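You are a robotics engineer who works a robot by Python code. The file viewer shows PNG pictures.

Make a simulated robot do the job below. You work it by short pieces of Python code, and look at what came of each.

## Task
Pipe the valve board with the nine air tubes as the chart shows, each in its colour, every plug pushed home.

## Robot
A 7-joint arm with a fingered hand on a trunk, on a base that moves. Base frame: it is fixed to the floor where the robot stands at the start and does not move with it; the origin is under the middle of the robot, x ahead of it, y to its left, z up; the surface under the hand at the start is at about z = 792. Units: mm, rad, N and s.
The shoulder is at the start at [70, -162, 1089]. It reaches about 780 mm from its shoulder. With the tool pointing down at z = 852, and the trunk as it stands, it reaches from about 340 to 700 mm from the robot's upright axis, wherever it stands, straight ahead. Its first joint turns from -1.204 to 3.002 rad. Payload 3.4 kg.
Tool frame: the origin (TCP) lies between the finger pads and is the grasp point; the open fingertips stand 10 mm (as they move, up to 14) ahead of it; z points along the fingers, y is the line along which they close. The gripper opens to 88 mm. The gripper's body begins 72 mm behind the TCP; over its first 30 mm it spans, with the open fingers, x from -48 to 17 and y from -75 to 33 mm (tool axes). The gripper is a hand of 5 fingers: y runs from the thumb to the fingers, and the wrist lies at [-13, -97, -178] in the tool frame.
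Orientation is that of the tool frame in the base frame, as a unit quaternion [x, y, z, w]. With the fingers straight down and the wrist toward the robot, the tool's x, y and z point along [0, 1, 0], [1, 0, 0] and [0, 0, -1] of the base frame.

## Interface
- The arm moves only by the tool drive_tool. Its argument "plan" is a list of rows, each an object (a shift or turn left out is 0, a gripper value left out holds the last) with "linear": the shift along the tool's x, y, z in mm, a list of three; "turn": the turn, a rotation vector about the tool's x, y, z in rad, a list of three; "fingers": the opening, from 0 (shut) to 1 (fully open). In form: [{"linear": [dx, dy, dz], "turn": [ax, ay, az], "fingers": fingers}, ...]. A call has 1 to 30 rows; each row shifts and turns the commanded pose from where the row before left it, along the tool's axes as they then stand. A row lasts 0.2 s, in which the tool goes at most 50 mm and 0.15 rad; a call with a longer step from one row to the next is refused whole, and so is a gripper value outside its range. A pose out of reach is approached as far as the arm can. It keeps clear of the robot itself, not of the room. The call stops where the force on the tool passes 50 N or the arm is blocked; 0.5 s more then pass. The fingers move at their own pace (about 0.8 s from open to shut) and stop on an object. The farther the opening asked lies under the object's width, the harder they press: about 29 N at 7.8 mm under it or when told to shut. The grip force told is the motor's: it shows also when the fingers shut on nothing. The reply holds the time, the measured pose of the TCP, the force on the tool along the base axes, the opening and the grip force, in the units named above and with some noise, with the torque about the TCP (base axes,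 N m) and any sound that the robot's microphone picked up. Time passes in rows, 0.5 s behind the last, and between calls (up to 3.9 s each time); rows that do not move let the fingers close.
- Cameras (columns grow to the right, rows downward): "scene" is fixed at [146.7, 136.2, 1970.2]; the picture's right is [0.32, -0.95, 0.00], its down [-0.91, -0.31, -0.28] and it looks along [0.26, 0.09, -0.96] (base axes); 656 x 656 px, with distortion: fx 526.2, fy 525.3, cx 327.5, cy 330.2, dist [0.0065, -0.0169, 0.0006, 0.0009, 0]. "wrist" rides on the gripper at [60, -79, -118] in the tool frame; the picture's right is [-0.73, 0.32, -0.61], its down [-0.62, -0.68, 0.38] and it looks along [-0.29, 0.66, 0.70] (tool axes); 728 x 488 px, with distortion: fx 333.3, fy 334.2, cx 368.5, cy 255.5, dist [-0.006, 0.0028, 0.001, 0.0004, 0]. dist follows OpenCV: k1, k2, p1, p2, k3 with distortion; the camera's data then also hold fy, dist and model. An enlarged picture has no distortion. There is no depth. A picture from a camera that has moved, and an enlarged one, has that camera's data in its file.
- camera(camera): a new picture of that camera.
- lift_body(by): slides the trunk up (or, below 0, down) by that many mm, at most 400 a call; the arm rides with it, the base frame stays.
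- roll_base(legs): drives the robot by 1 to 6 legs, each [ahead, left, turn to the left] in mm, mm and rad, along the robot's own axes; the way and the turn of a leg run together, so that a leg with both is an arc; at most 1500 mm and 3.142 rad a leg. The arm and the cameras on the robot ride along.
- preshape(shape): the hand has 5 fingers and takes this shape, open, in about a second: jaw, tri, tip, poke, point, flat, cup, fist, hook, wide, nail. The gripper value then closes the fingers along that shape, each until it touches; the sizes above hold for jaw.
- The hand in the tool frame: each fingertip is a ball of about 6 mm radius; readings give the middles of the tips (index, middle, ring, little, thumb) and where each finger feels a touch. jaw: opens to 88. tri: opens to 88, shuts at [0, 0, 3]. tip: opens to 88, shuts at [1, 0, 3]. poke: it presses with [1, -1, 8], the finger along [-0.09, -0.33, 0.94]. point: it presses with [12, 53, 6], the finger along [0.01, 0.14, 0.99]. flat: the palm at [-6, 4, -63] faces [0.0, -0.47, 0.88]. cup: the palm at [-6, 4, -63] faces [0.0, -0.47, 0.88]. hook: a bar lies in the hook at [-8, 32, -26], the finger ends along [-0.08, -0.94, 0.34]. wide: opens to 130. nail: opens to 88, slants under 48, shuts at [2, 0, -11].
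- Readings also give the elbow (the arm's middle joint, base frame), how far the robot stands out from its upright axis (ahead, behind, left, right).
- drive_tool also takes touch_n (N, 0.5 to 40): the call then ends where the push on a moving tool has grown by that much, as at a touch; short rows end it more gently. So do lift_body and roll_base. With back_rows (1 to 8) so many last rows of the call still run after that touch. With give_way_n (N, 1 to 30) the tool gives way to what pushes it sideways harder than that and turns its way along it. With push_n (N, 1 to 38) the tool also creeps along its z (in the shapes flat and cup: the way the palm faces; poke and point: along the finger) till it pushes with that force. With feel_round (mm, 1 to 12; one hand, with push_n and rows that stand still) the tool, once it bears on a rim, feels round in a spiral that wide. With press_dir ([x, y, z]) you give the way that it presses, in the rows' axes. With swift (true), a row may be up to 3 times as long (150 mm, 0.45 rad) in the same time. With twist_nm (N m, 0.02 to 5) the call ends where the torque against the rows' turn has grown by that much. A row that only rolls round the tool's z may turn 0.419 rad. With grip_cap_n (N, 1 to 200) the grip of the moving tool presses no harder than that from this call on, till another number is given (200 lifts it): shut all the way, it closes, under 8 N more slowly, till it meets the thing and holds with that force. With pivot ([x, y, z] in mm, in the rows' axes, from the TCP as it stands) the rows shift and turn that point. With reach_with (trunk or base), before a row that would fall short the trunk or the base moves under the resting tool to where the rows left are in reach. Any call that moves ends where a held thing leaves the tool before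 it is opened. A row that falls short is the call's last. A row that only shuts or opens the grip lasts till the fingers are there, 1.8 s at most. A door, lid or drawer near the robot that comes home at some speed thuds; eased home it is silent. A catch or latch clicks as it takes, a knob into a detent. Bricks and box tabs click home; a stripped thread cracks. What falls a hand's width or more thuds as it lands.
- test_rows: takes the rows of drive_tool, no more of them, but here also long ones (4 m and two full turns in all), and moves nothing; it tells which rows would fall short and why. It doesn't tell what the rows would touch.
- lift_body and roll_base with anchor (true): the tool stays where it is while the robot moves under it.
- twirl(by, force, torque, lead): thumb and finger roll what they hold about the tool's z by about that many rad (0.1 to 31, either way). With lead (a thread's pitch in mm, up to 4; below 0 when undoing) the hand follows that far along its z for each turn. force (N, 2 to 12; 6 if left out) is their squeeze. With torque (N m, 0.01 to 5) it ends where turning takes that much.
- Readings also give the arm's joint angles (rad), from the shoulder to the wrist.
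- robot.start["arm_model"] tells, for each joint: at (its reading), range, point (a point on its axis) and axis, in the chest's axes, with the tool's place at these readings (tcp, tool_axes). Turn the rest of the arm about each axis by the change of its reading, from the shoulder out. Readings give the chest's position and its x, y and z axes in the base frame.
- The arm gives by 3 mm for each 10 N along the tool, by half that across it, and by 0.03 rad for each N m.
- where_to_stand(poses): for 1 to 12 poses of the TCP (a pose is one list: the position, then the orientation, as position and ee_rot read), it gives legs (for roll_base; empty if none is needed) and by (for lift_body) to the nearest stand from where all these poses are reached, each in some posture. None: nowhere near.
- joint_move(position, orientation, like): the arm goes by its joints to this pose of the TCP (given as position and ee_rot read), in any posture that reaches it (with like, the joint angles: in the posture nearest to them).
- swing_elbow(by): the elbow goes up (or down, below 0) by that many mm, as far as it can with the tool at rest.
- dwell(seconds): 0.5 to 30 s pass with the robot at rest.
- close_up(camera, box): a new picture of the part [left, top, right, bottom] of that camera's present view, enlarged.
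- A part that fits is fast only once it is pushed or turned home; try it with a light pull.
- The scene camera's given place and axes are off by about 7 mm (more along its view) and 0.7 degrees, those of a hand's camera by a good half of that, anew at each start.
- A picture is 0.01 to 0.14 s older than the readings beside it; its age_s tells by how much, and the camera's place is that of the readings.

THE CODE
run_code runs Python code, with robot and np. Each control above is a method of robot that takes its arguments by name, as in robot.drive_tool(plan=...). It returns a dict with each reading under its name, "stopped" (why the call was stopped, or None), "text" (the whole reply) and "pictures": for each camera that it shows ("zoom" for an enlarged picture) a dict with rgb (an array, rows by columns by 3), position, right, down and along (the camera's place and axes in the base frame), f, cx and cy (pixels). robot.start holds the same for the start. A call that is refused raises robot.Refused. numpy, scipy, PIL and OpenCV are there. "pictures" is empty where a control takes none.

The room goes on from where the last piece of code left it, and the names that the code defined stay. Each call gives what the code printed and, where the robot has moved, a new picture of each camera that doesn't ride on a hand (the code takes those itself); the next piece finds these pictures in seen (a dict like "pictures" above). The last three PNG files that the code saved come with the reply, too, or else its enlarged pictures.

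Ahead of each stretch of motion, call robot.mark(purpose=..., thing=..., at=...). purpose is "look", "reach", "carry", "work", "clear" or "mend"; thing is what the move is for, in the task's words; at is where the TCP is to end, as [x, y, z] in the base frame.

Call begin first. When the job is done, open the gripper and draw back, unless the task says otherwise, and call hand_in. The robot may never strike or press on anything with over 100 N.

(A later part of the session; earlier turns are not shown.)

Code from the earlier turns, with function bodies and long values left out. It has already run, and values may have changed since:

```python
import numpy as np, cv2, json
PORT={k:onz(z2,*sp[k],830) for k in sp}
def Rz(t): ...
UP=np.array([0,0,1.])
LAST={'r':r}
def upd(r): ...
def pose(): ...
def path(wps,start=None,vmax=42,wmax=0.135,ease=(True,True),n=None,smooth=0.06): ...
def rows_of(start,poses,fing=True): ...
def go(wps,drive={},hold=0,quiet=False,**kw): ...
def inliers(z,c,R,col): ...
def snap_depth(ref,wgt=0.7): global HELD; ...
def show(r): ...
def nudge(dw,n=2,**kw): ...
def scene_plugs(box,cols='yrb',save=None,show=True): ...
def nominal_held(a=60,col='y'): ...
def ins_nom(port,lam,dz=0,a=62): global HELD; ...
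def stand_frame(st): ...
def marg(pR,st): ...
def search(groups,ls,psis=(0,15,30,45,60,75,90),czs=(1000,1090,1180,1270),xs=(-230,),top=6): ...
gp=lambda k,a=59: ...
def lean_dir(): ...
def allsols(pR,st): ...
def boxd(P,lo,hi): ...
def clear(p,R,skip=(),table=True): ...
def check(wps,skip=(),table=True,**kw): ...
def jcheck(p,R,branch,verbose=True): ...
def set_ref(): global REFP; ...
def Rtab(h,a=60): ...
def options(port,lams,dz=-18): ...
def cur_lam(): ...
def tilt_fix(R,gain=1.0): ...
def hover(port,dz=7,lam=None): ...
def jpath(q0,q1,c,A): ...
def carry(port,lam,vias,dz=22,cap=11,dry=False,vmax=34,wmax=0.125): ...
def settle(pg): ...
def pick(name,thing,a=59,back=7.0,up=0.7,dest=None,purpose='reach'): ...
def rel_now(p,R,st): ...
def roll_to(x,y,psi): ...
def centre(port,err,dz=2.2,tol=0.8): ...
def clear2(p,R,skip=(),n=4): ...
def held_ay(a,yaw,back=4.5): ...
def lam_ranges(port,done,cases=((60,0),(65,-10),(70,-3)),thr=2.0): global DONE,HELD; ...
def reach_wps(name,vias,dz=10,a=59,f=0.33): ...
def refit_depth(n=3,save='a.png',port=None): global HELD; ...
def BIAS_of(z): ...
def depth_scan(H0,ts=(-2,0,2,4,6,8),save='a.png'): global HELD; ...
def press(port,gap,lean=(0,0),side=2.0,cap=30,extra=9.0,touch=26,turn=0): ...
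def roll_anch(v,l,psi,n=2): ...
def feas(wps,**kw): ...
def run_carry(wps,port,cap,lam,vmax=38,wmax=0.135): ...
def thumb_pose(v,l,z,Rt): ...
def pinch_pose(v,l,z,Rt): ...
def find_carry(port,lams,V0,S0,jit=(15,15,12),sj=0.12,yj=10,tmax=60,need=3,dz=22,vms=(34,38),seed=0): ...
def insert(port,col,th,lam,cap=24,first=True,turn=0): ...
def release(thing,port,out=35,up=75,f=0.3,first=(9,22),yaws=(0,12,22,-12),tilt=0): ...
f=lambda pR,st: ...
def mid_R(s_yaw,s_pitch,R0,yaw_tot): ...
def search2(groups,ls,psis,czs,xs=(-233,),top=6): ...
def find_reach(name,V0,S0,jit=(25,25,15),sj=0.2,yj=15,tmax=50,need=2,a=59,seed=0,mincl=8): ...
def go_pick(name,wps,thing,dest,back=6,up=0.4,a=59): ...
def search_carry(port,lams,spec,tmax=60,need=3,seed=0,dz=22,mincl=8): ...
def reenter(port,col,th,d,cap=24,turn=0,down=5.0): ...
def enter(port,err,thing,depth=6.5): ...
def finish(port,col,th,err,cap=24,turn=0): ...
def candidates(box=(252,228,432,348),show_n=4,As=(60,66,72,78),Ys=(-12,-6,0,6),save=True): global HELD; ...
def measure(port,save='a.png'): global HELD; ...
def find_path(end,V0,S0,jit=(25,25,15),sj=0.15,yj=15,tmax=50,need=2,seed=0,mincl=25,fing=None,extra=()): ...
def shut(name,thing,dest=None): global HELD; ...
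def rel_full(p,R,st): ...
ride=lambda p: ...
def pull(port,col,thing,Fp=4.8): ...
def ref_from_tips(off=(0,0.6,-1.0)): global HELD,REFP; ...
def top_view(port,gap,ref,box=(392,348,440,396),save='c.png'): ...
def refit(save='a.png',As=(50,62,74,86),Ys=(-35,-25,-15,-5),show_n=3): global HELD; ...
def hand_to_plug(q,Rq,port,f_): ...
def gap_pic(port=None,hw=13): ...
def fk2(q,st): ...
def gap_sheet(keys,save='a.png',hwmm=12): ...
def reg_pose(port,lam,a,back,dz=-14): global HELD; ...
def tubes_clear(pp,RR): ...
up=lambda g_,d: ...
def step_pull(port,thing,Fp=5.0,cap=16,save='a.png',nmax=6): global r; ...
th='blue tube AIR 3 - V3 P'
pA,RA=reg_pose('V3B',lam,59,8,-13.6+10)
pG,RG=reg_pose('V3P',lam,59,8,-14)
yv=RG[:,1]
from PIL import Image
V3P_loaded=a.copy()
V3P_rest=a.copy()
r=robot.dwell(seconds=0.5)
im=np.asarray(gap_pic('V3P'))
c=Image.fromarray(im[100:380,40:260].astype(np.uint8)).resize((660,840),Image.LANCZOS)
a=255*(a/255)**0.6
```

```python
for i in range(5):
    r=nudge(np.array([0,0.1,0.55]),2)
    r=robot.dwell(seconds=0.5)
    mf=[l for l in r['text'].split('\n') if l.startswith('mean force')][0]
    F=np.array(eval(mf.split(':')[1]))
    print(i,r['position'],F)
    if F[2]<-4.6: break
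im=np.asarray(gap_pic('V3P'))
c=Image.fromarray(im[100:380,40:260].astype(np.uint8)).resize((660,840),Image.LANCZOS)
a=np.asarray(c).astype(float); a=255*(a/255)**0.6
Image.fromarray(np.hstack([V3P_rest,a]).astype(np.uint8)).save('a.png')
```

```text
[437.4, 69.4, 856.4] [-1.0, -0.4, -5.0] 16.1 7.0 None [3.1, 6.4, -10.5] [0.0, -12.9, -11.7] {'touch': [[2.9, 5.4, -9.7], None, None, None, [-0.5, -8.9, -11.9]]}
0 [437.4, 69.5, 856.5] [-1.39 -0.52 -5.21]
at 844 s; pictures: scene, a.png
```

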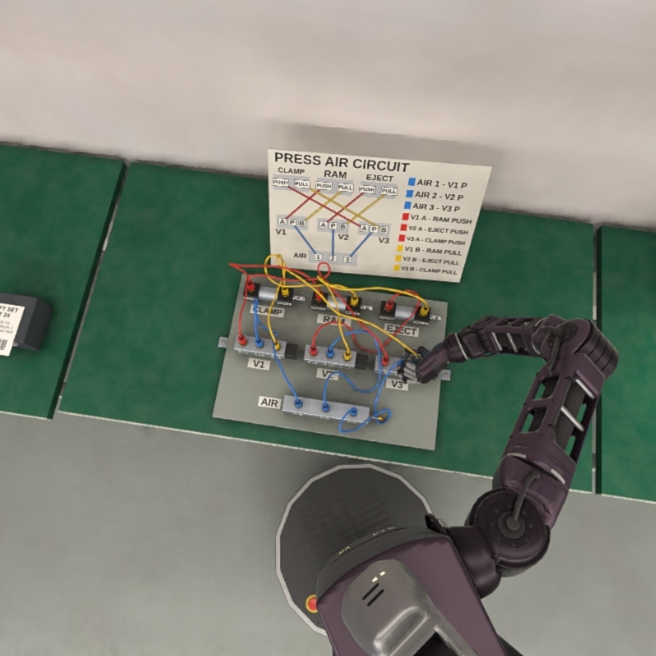

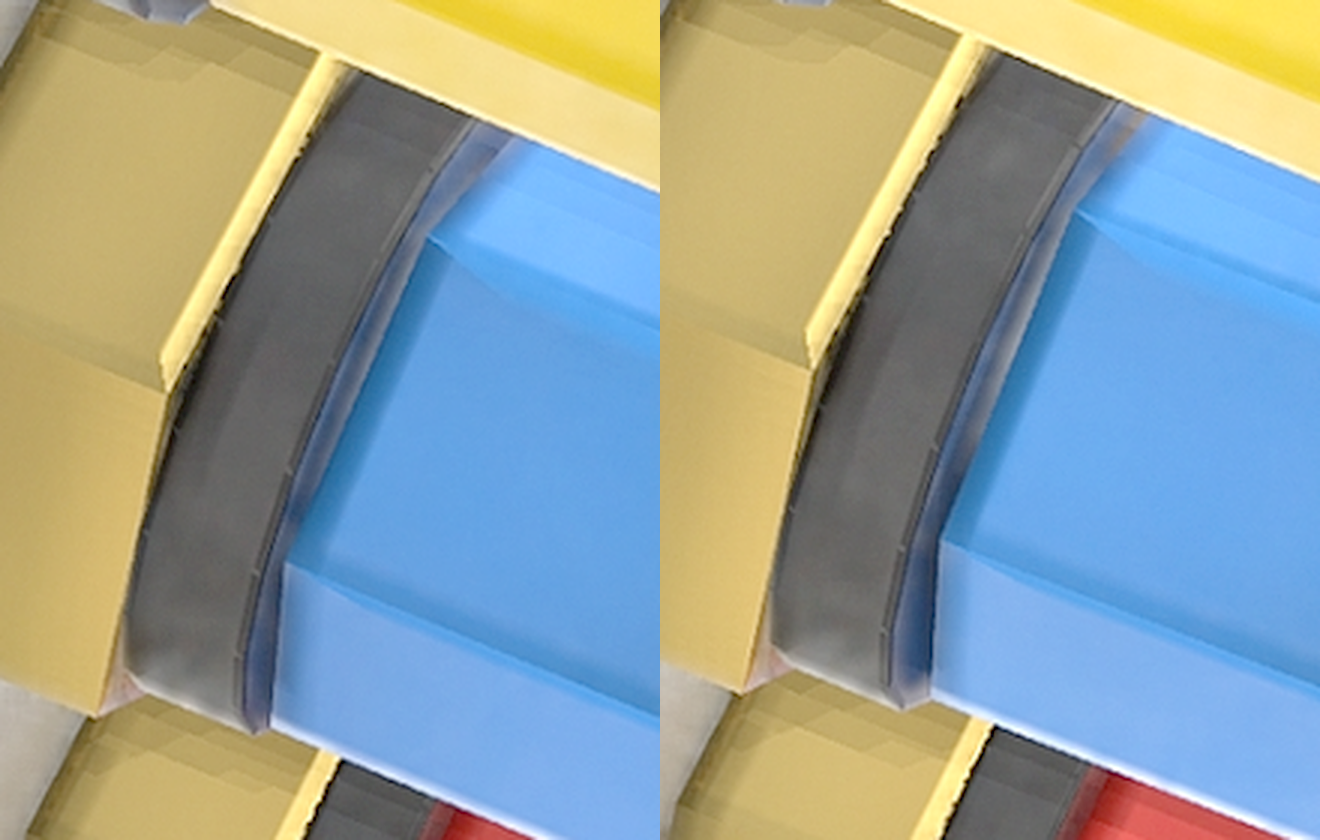

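```python
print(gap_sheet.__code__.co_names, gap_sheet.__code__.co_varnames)
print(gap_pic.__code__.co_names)
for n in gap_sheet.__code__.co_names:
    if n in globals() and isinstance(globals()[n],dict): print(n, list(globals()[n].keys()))
ims=[np.asarray(gap_pic(k)) for k in ['V3B','V3P','V3A']]
print([i.shape for i in ims])
H=max(i.shape[0] for i in ims)
o=np.hstack([np.pad(i,((0,H-i.shape[0]),(0,4),(0,0))) for i in ims]).astype(float)
o=255*(o/255)**0.6
Image.fromarray(o.astype(np.uint8)).save('a.png')
```

```text
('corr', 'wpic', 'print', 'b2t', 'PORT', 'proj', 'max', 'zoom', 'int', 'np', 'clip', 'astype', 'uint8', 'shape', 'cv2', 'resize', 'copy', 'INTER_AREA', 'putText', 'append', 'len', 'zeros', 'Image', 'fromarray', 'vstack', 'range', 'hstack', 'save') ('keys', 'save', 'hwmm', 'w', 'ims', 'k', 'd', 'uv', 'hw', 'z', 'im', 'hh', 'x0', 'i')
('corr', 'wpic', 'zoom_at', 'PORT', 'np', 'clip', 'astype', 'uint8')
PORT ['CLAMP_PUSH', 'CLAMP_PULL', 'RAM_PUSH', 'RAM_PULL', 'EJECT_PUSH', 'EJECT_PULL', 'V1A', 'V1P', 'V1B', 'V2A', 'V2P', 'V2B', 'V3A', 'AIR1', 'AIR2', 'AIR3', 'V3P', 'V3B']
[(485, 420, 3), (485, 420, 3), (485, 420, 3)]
at 844 s; pictures: a.png
```

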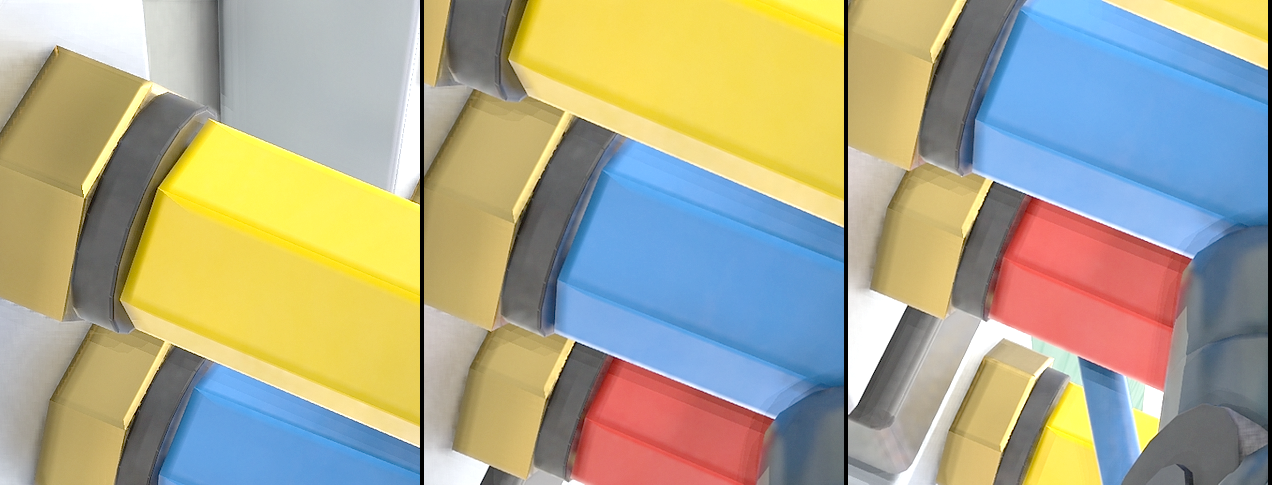

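```python
def seam():
    im=np.asarray(gap_pic('V3P'))
    c=Image.fromarray(im[130:360,60:220].astype(np.uint8)).resize((480,690),Image.LANCZOS)
    a=np.asarray(c).astype(float); return 255*(a/255)**0.6
s0=seam()
r=robot.dwell(seconds=2)
print(r['text'][:170])
s1=seam()
robot.mark(purpose='work',thing=th,at=[438.5,69.0,856.0])
r=nudge(np.array([0.3,-0.1,-1.9]),3)
s2=seam()
Image.fromarray(np.hstack([s0,s1,s2]).astype(np.uint8)).save('a.png')
```

```text
time: 845.7
position: [437.3, 69.6, 856.5]
ee_rot: [-0.598, 0.618, 0.355, 0.366]
force: [-1.0, -1.4, -6.2]
mean force: [-1.36, -0.93, -5.82]
torque: [0.04, 0.06, -0.01]
o
[438.9, 70.2, 855.9] [-2.1, -2.2, -2.1] 15.8 6.5 None [3.1, 6.4, -10.5] [0.0, -12.9, -11.7] {'touch': [[3.0, 4.5, -10.1], None, None, None, [0.0, -8.7, -12.8]]}
at 846 s; pictures: scene, a.png
```

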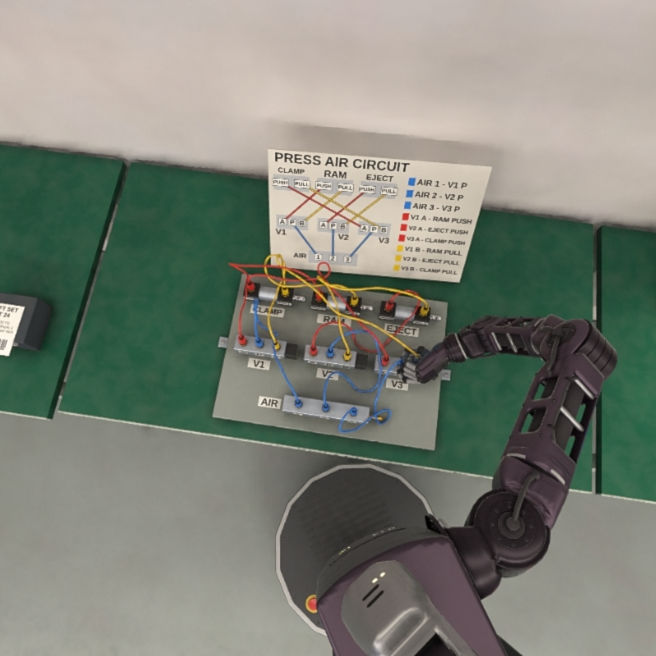

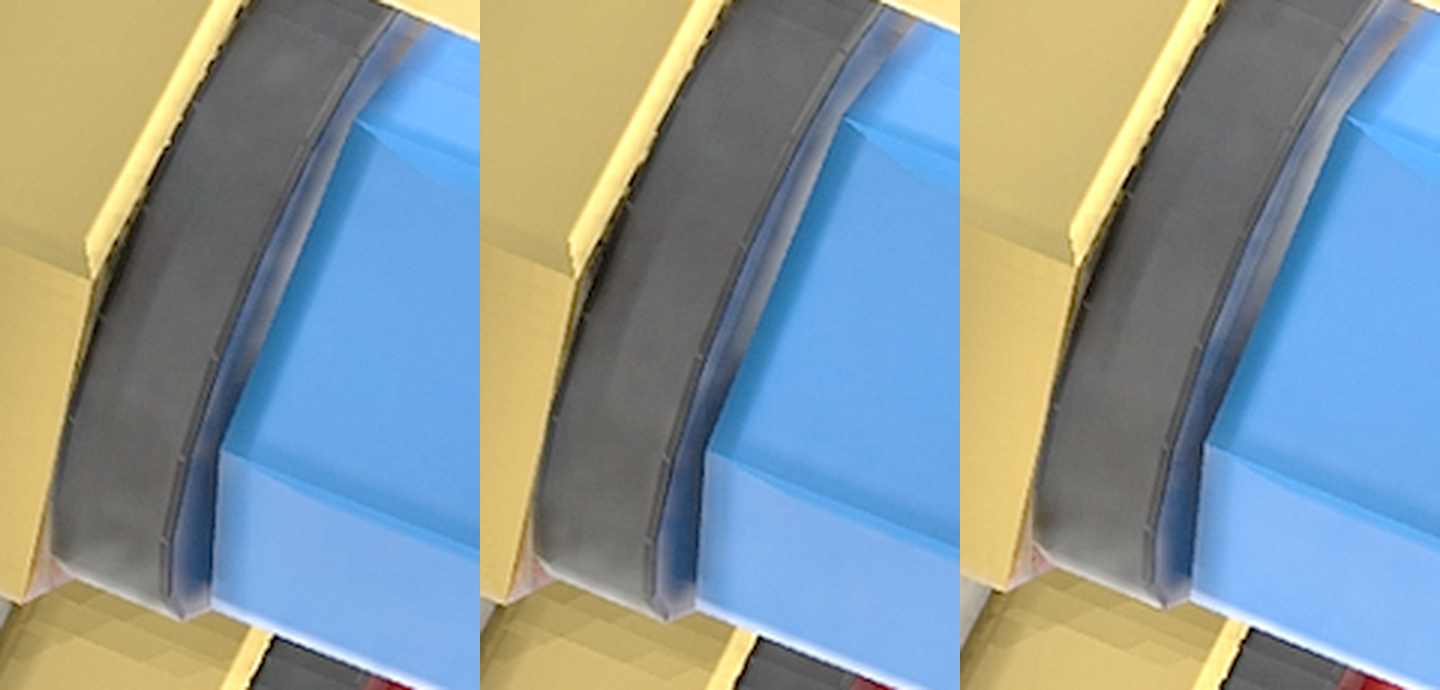

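```python
robot.mark(purpose='clear',thing=th,at=[float(x) for x in (pA+yv*8+lean_dir()*52+UP*50)])
p,R=pose()
dn=R.T@np.array([0.3,-0.3,-0.6])
r=robot.drive_tool(plan=[{'linear':dn.tolist(),'fingers':0.2},{'fingers':0.28}])
LAST['f']=0.28
upd(r); show(r)
s3=seam()
ims=[np.asarray(gap_pic(k)) for k in ['V3B','V3P','V3A']]
o=np.hstack([np.pad(i,((0,0),(0,4),(0,0))) for i in ims]).astype(float)
o=255*(o/255)**0.6
Image.fromarray(o.astype(np.uint8)).save('b.png')
Image.fromarray(np.hstack([s1,s2,s3]).astype(np.uint8)).save('a.png')
```

```text
[439.6, 70.9, 855.2] [-0.2, -0.1, -0.5] 0.1 23.9 None [2.1, 18.5, -9.9] [0.6, -18.8, -10.4] {}
at 848 s; pictures: scene, b.png, a.png
```

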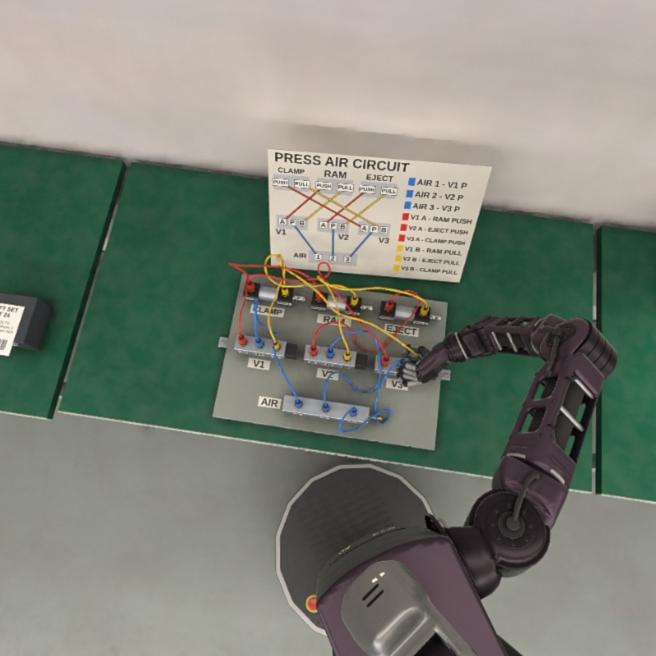

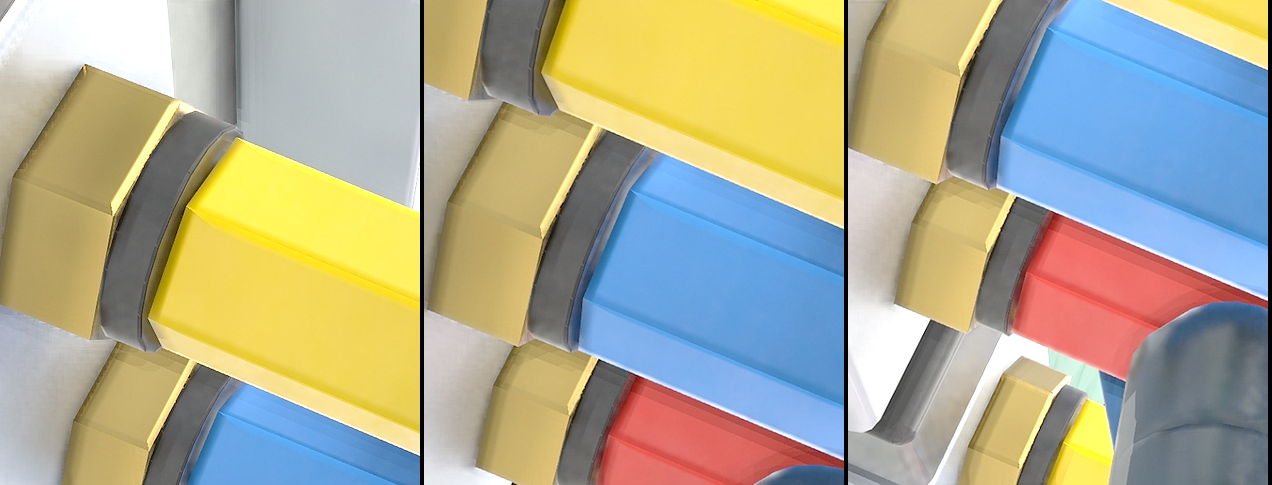

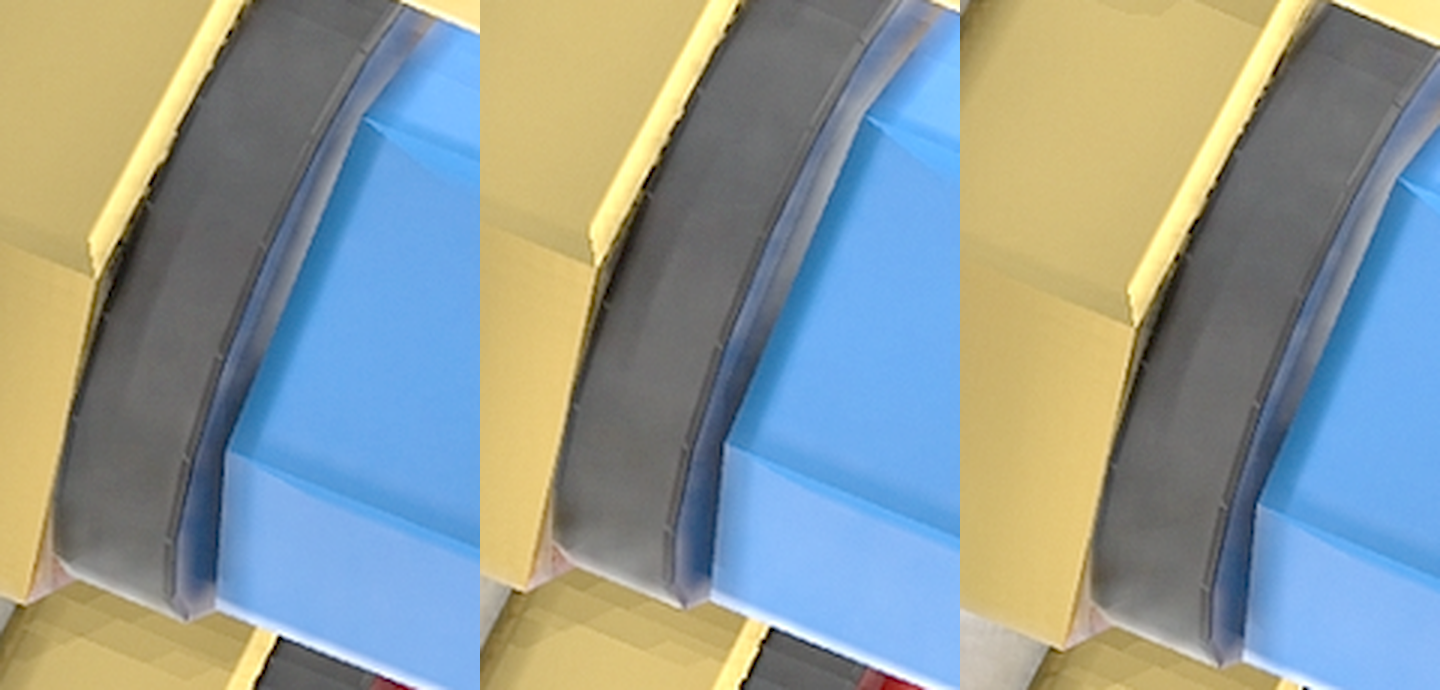

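```python
h=lean_dir()
print(Rz(np.radians(-8)).round(3))
wps=[(pG+UP*8+yv*1,RG,0.42),(pA+yv*6,RA,0.48),(pA+yv*6+h*32+UP*12,RA,0.42),(pA+yv*8+h*52+UP*50,Rz(np.radians(-8))@RA,0.33)]
out=path(wps,vmax=11,wmax=0.09,smooth=0.035)
print(type(out),len(out))
print(out[0] if isinstance(out,list) else [type(o) for o in out])
w=robot.camera(camera='wrist')
Image.fromarray(w['pictures']['wrist']['rgb']).save('a.png')
z=robot.close_up(camera='scene',box=[350,300,480,430])
Image.fromarray(z['pictures']['zoom']['rgb']).save('b.png')
```

```text
[[ 0.99  0.14  0.  ]
 [-0.14  0.99  0.  ]
 [ 0.    0.    1.  ]]
<class 'tuple'> 2
[<class 'tuple'>, <class 'list'>]
at 848 s; pictures: a.png, b.png
```

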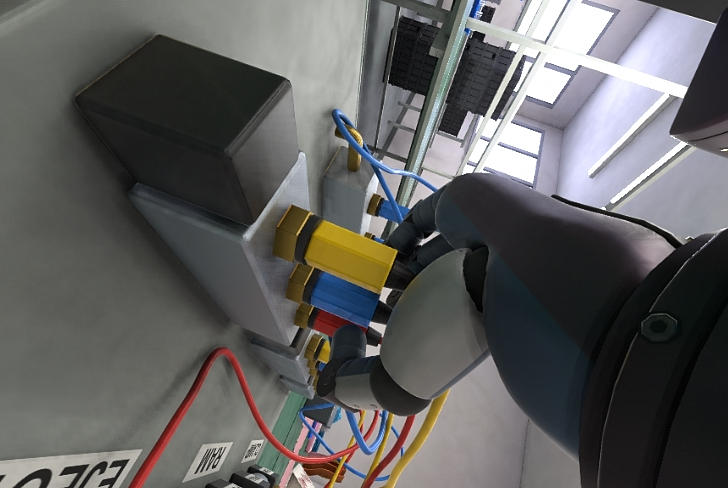

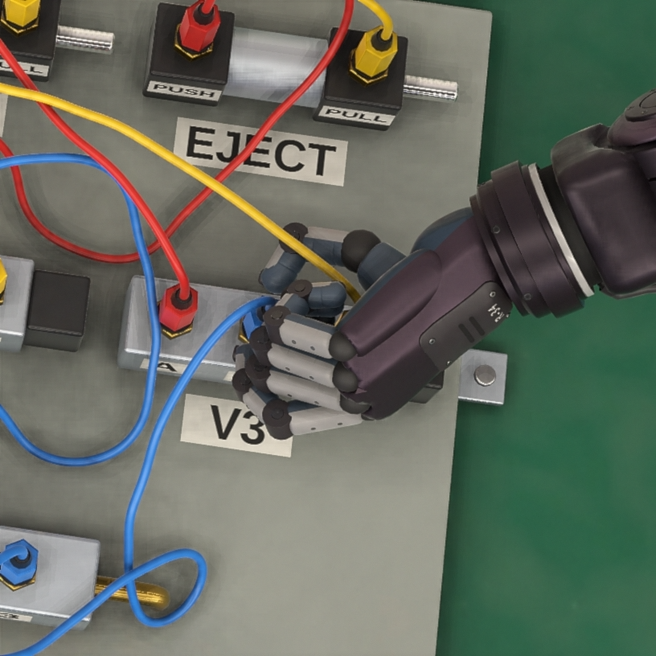

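```python
st,poses=out
rows=rows_of(st,poses)
print(len(rows)); print(rows[0],rows[-1])
t=robot.test_rows(plan=rows[:30]); print(t['text'][:600])
for q in poses[::3]: print(np.round(q[0],1), q[2] if len(q)>2 else '')
# the further way up and to the right
pE=pA+yv*8+h*52+UP*50
for tgt,ang in [(pE+h*70+UP*110+yv*10,-15),(pE+h*110+UP*120+yv*40,-8),(pE+h*100+UP*130+yv*20,-20)]:
    o2=path(wps+[(tgt,Rz(np.radians(ang))@RA,0.9)],n=28)
    t=robot.test_rows(plan=rows_of(*o2)); print(tgt.round(),ang,t['text'][:300])
```

```text
14
{'linear': [-2.33, 0.608, -2.625], 'turn': [-0.0005, 0.01546, 0.00042], 'fingers': 0.3445} {'linear': [-1.316, -0.036, -2.179], 'turn': [0.00709, -0.0, 0.00426], 'fingers': 0.33}
would fall short: row 6, 7, 8, 9, 11, 13 (row 6: joint 3, 5 at its end (1 is at the shoulder); short by 6.0 mm and 0.0 rad; another posture of the arm reaches the last pose; with reach_with the robot looks for a place from which the rows are in reach)
fingertips at the last pose, as now bent (base frame): [[417.0, -28.0, 919.0], [434.0, -52.0, 942.0], [437.0, -53.0, 958.0], [438.0, -52.0, 969.0], [454.0, -34.0, 920.0]]
[438.9  69.7 858.5] 0.34452122522895795
[439.6  43.8 864.6] 0.46046606562183595
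[439.8  14.4 871.9] 0.4475328158501549
[438.3  -7.4 891.1] 0.3875572530492638
[436.8 -19.  913.2] 0.33532937062772533
[ 424.  -90. 1025.] -15 would fall short: row 6, 7, 8, 9, 10, 11, 12, 13, 14, 15, 16, 17, 18, 19, 20, 21, 22, 23, 24, 25, 26, 28 (row 6: joint 3, 5 at its end (1 is at the shoulder); short by 7.0 mm and 0.0 rad; another posture of the arm reaches the last pose; with reach_with the robot looks for a place from which the row
[ 393. -129. 1035.] -8 would fall short: row 6, 7, 8, 9, 10, 11, 12, 13, 14, 15, 16, 17, 18, 19, 20, 21, 22, 23, 24, 25, 26, 27 (row 6: joint 3, 5 at its end (1 is at the shoulder); short by 12.0 mm and 0.0 rad; another posture of the arm reaches the last pose; with reach_with the robot looks for a place from which the ro
[ 413. -119. 1045.] -20 would fall short: row 6, 7, 8, 9, 10, 11, 12, 13, 14, 15, 16, 17, 18, 19, 20, 21, 22, 23, 24, 25, 26, 27 (row 6: joint 3, 5 at its end (1 is at the shoulder); short by 12.0 mm and 0.0 rad; another posture of the arm reaches the last pose; with reach_with the robot looks for a place from which the ro
at 848 s; pictures: scene
```

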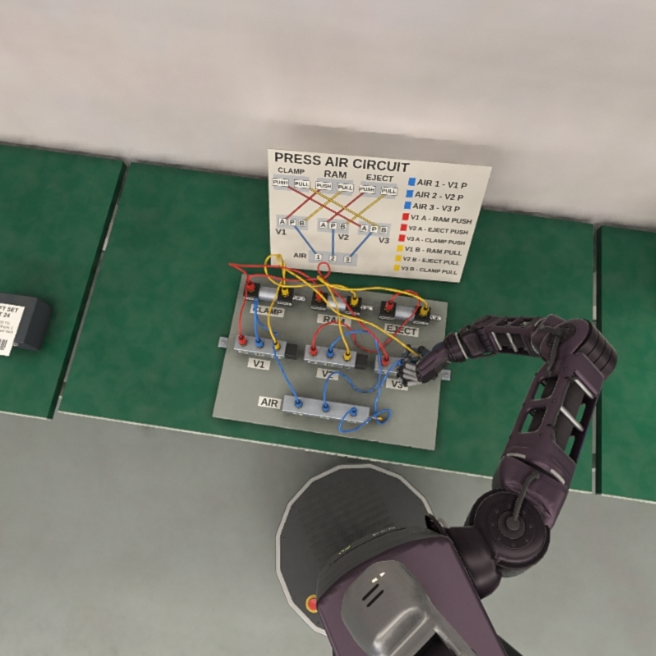

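```python
am=robot.start['arm_model']
try:
    print([j['range'] for j in am['joints']])
except Exception as e:
    print(am)
from scipy.spatial.transform import Rotation as Ro
p,R=pose()
tip=np.array([1.5,0,-10.5])
def variant(yaws,pits):
    ws=[]
    for (pp,RR,f),yw,pt in zip(wps0,yaws,pits):
        Rn=Rz(np.radians(yw))@Ro.from_rotvec(np.radians(pt)*RA[:,1]).as_matrix()@RA
        c=pp+RA@tip
        ws.append((c-Rn@tip,Rn,f))
    return ws
wps0=[(pG+UP*8+yv*1,RA,0.42),(pA+yv*6,RA,0.48),(pA+yv*6+h*32+UP*12,RA,0.42),(pA+yv*8+h*52+UP*50,RA,0.33)]
for Y in [-20,-10,0,10,20]:
    for P in [-16,0,16]:
        ws=variant([0.05*Y,0.4*Y,0.75*Y,Y],[0.05*P,0.4*P,0.75*P,P])
        o=path(ws,vmax=11,wmax=0.09,smooth=0.035)
        t=robot.test_rows(plan=rows_of(*o))
        print(Y,P,np.round(ws[-1][1][:,2],2),t['text'][:130].replace('\n',' | '))
```

```text
{'at': [2.43404, 0.22235, -1.70955, 1.94604, 1.7373, -1.41005, 1.69541], 'range': [[-1.15192, 2.96706], [-0.40143, 2.56563], [-2.56563, 2.56563], [0.03491, 2.51327], [-2.86234, 2.86234], [-1.41372, 1.41372], [-3.00197, 3.00197]], 'point': [[69.4, -94.3, 0.1], [69.4, -160.8, 0.2], [128.2, -181.2, 68.9], [272.2, -201.2, 231.5], [291.4, -115.1, 235.1], [291.0, 58.8, 199.3], [324.1, 58.8, 155.4]], 'axis': [[0.0, -1.0, 0.0008], [0.7603, -0.0005, -0.6496], [0.6336, -0.2199, 0.7417], [-0.7331, 0.1355, 0.6665], [-0.0023, 0.9795, -0.2017], [0.7922, 0.1249, 0.5973], [0.602, 0.0005, -0.7985]], 'slides': [False, False, False, False, False, False, False], 'tcp': [387.9, 71.4, 21.5], 'tool_axes': [[-0.0008, 1.0, 0.0], [1.0, 0.0008, 0.0002], [0.0002, 0.0, -1.0]]}
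-20 -16 [ 0.36  0.9  -0.26] every row is in reach | fingertips at the last pose, as now bent (base frame): [[420.0, -24.0, 919.0], [429.0, -57.0, 936.0], [430.0
-20 0 [ 0.32  0.8  -0.52] would fall short: row 12, 13 (row 12: joint 3, 5 at its end (1 is at the shoulder); short by 11.0 mm and 0.017 rad; another postur
-20 16 [ 0.25  0.63 -0.73] would fall short: row 6, 7, 8, 9, 10, 11, 12, 13 (row 6: joint 3, 5 at its end (1 is at the shoulder); short by 11.0 mm and 0.052 
-10 -16 [ 0.2   0.95 -0.26] every row is in reach | fingertips at the last pose, as now bent (base frame): [[419.0, -27.0, 919.0], [434.0, -58.0, 936.0], [436.0
-10 0 [ 0.18  0.84 -0.52] would fall short: row 9, 10, 11, 12, 13 (row 9: joint 3, 5 at its end (1 is at the shoulder); short by 8.0 mm and 0.0 rad; another
-10 16 [ 0.14  0.67 -0.73] would fall short: row 4, 5, 6, 7, 8, 9, 10, 11, 12, 13 (row 4: joint 3, 5 at its end (1 is at the shoulder); short by 5.0 mm and 0
0 -16 [ 0.03  0.97 -0.26] every row is in reach | fingertips at the last pose, as now bent (base frame): [[418.0, -30.0, 919.0], [438.0, -58.0, 936.0], [441.0
0 0 [ 0.03  0.86 -0.52] would fall short: row 6, 7, 8, 9, 10, 11, 12, 13 (row 6: joint 3, 5 at its end (1 is at the shoulder); short by 6.0 mm and 0.0 rad
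0 16 [ 0.02  0.68 -0.73] would fall short: row 4, 5, 6, 7, 8, 9, 10, 11, 12, 13 (row 4: joint 3, 5 at its end (1 is at the shoulder); short by 11.0 mm and 
10 -16 [-0.14  0.96 -0.26] would fall short: row 10, 11, 12, 13 (row 10: joint 3, 5, 6 at its end (1 is at the shoulder); short by 6.0 mm and 0.017 rad; no c
10 0 [-0.12  0.85 -0.52] would fall short: row 5, 6, 7, 8, 9, 10, 11, 12, 13 (row 5: joint 3, 5 at its end (1 is at the shoulder); short by 11.0 mm and 0.0
10 16 [-0.1   0.68 -0.73] would fall short: row 3, 4, 5, 6, 7, 8, 9, 10, 11, 12, 13 (row 3: joint 3, 5 at its end (1 is at the shoulder); short by 5.0 mm an
20 -16 [-0.3   0.92 -0.26] would fall short: row 7, 8, 9, 10, 11, 12, 13 (row 7: joint 3, 5 at its end (1 is at the shoulder); short by 9.0 mm and 0.035 rad;
20 0 [-0.27  0.81 -0.52] would fall short: row 4, 5, 6, 7, 8, 9, 10, 11, 12, 13 (row 4: joint 3, 5 at its end (1 is at the shoulder); short by 10.0 mm and 
20 16 [-0.21  0.65 -0.73] would fall short: row 3, 4, 5, 6, 7, 8, 9, 10, 11, 12, 13 (row 3: joint 3, 5 at its end (1 is at the shoulder); short by 8.0 mm an
at 848 s; pictures: scene
```

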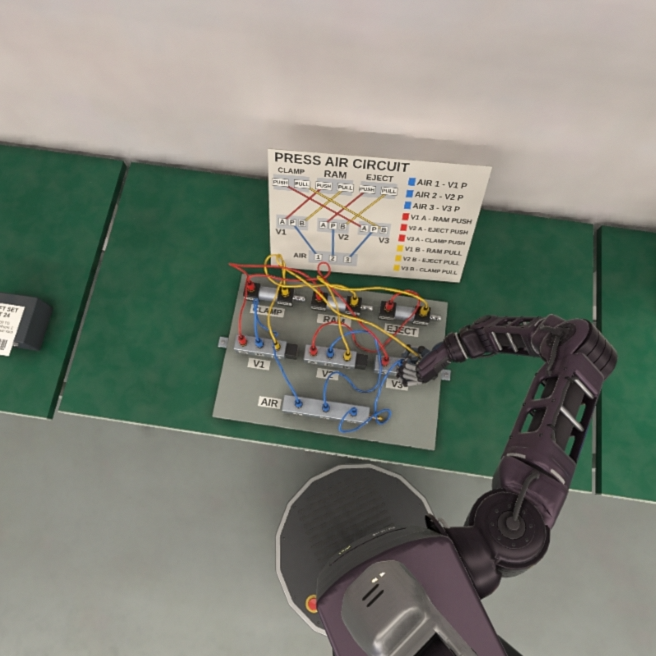

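```python
best=None
for Y,P in [(-10,-8),(-12,-8),(-14,-8),(-12,-11),(-10,-14),(-10,-16)]:
    ws=variant([0.05*Y,0.35*Y,0.75*Y,Y],[0.0,0.35*P,0.75*P,P])
    o=path(ws,vmax=11,wmax=0.09,smooth=0.035)
    rows=rows_of(*o)
    t=robot.test_rows(plan=rows)
    print(Y,P,t['text'][:70].replace('\n',' | '))
    if t['text'].startswith('every row'):
        best=(Y,P,rows,ws); break
if best:
    robot.mark(purpose='clear',thing=th,at=[float(x) for x in best[3][-1][0]])
    r=robot.drive_tool(plan=best[2])
    LAST['f']=0.33
    upd(r); show(r); print(r['text'][:700])
    w=robot.camera(camera='wrist')
    Image.fromarray(w['pictures']['wrist']['rgb']).save('a.png')
    z=robot.close_up(camera='scene',box=[350,290,500,440])
    Image.fromarray(z['pictures']['zoom']['rgb']).save('b.png')
```

```text
-10 -8 would fall short: row 13 (row 13: joint 3, 5 at its end (1 is at the s
-12 -8 every row is in reach | fingertips at the last pose, as now bent (base f
[439.6, -21.7, 916.0] [-0.1, 0.8, 0.4] 0.1 29.8 None [1.1, 21.2, -11.0] [1.1, -22.1, -12.4] {}
time: 851.4
position: [439.6, -21.7, 916.0]
ee_rot: [-0.513, 0.655, 0.343, 0.436]
force: [-0.1, 0.8, 0.4]
torque: [-0.01, -0.01, -0.03]
opening: 29.8
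grip_force: 0.1
shape: nail
fingertips: [[1.1, 21.2, -11.0], [-7.2, -3.2, -39.7], [-21.0, -6.5, -46.2], [-29.9, -7.4, -51.8], [1.1, -22.1, -12.4]]
joint angles: [1.417, 1.438, -2.519, 1.611, -2.883, -1.037, 2.279]
elbow: [409.8, -281.3, 1229.6]
joints allow a turn about the tool's z of: [0.524, 0.0]
trunk travel left (down, up): [-749.0, 191.0]
robot x, y, heading: [-5.0, -27.9, 0.768]
stands out: [346.0, 261.0, 261.0, 536.0]
chest position: [0.8, -30.3, 1263.0]
chest axes: [[0.7241, 0.6896, 0.0], [-0.6896, 0.7241, 0.0025], [0.0017, -0.0018, 1.
at 851 s; pictures: scene, a.png, b.png
```

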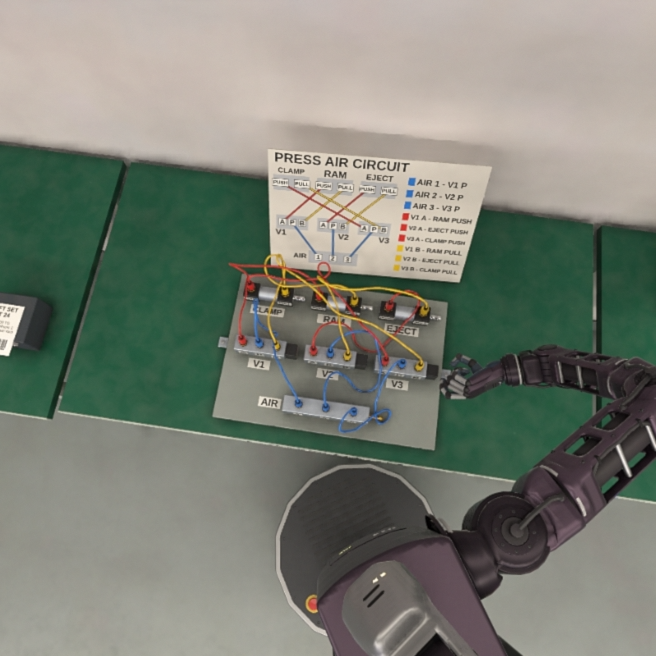

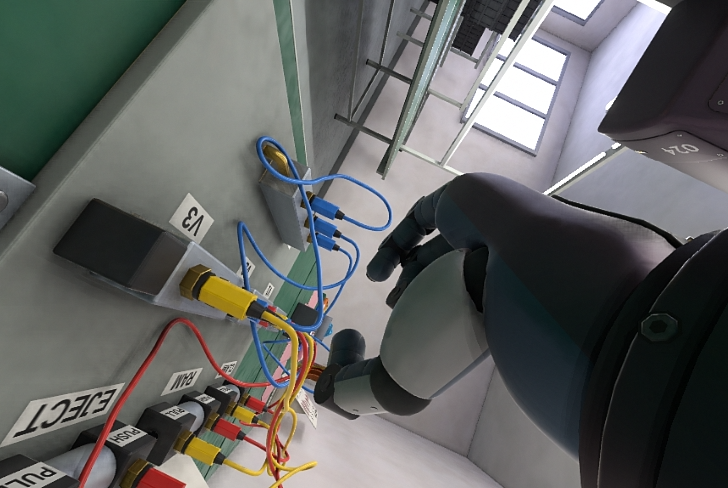

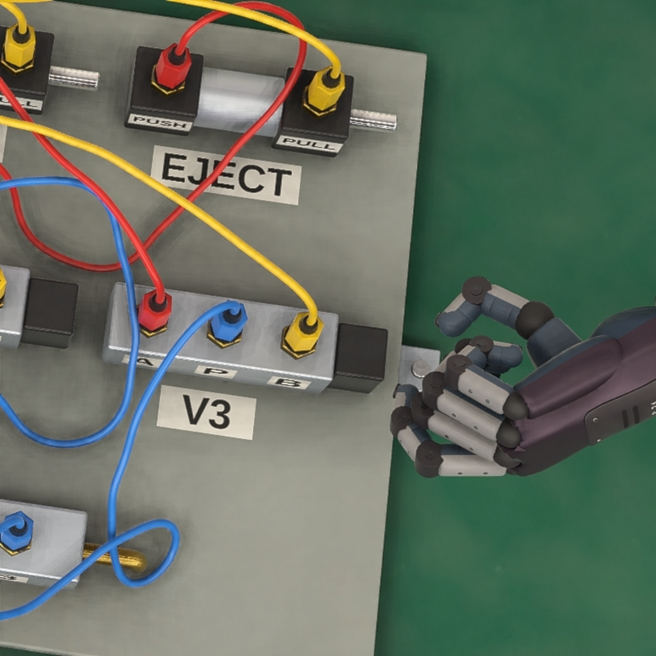

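```python
z=robot.close_up(camera='scene',box=[220,230,460,470]); Image.fromarray(z['pictures']['zoom']['rgb']).resize((1100,1100),Image.LANCZOS).save('a.png')
z=robot.close_up(camera='scene',box=[262,110,497,345]); Image.fromarray(z['pictures']['zoom']['rgb']).save('b.png')
tiles=[]
for b in [[220,245,340,365],[330,245,450,365],[220,325,340,445],[330,325,450,445]]:
    tiles.append(robot.close_up(camera='scene',box=b)['pictures']['zoom']['rgb'])
Image.fromarray(np.vstack([np.hstack(tiles[:2]),np.hstack(tiles[2:])])).save('c.png')
```

```text
at 851 s; pictures: a.png, b.png, c.png
```

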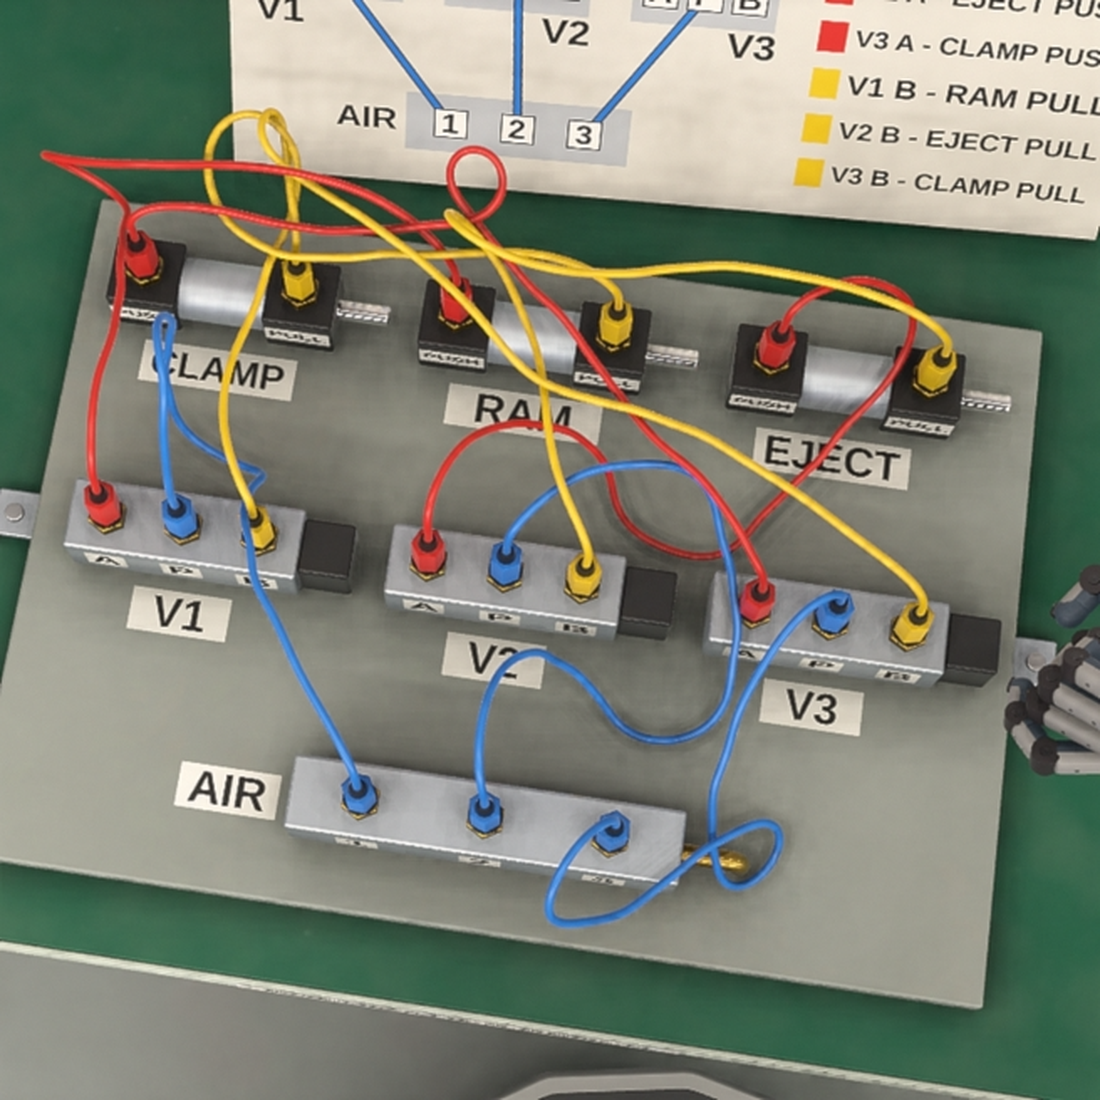

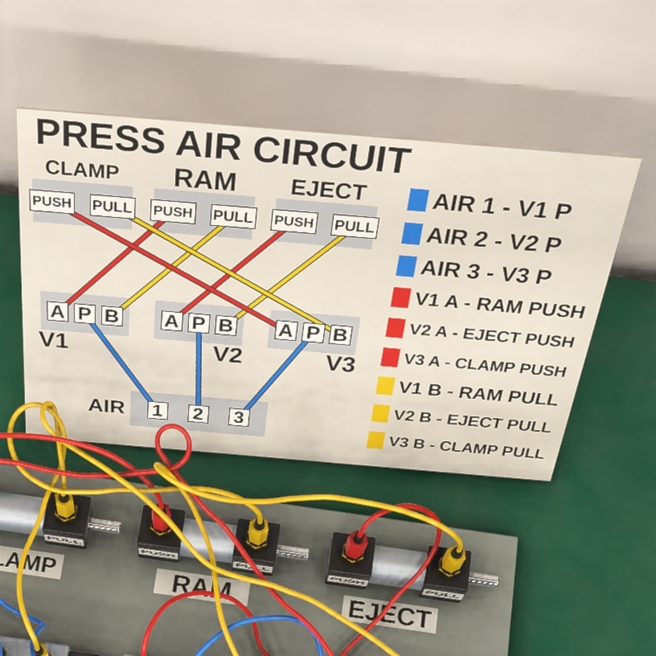

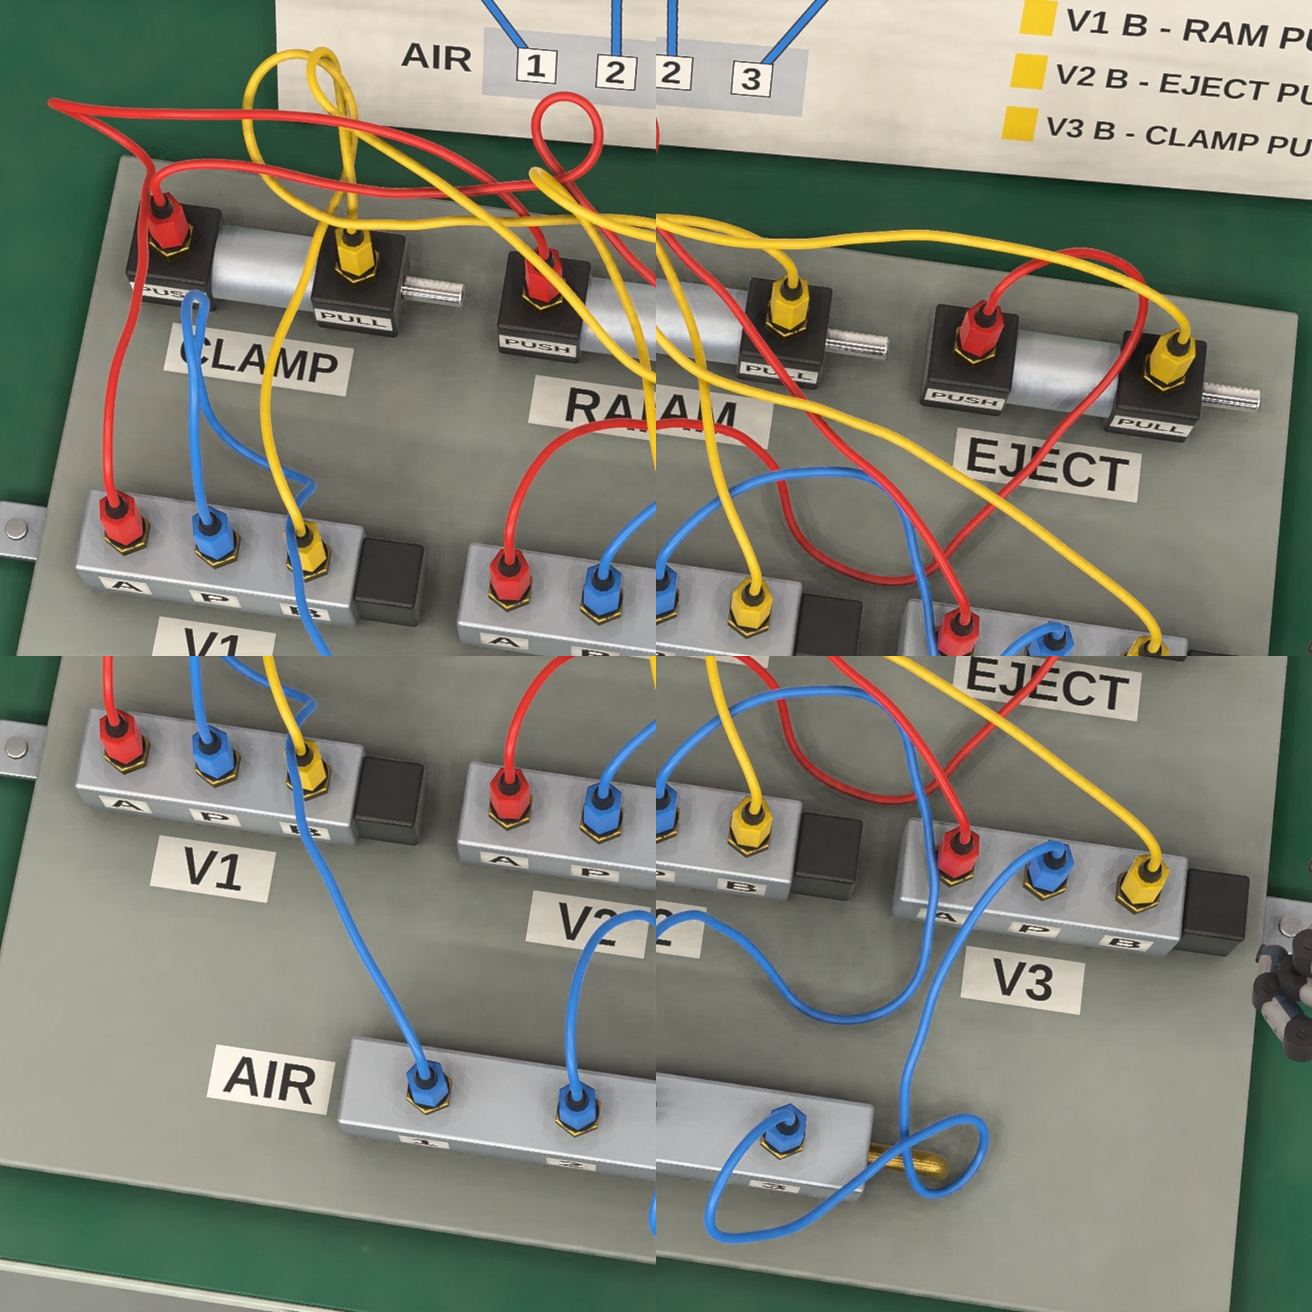

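```python
try:
    gap_sheet(['V3B','AIR3','AIR2','EJECT_PUSH','RAM_PULL','RAM_PUSH','CLAMP_PULL','CLAMP_PUSH'])
except Exception as e: print('ERR',e)
p,R=pose()
for d,Y,P in [((-10,-30,130),-10,-10),((-10,-30,130),-20,-10),((0,-30,130),-20,-18),((-20,-40,120),-30,-10),((0,-10,100),-20,-10)]:
    Rn=Rz(np.radians(Y))@Ro.from_rotvec(np.radians(P)*R[:,1]).as_matrix()@R
    o=path([(p+np.array(d),Rn,1.0)])
    t=robot.test_rows(plan=rows_of(*o)); print(d,Y,P,len(o[1]),t['text'][:120].replace('\n',' | '))
```

```text
cam [ 218.33 -393.68  908.8 ]
EJECT_PUSH out of view
(-10, -30, 130) -10 -10 6 would fall short: row 1, 2, 3, 4, 5, 6 (row 1: joint 3, 5 at its end (1 is at the shoulder); short by 14.0 mm and 0.017 
(-10, -30, 130) -20 -10 6 would fall short: row 1, 2, 3, 4, 5 (row 1: joint 3, 5 at its end (1 is at the shoulder); short by 14.0 mm and 0.035 rad
(0, -30, 130) -20 -18 6 would fall short: row 2, 3 (row 2: joint 3, 5 at its end (1 is at the shoulder); short by 27.0 mm and 0.07 rad; another 
(-20, -40, 120) -30 -10 7 would fall short: row 2, 3, 4 (row 2: joint 3, 5 at its end (1 is at the shoulder); short by 21.0 mm and 0.07 rad; anoth
(0, -10, 100) -20 -10 6 would fall short: row 2, 3 (row 2: joint 3, 5 at its end (1 is at the shoulder); short by 21.0 mm and 0.07 rad; another
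at 851 s; pictures: scene, a.png
```

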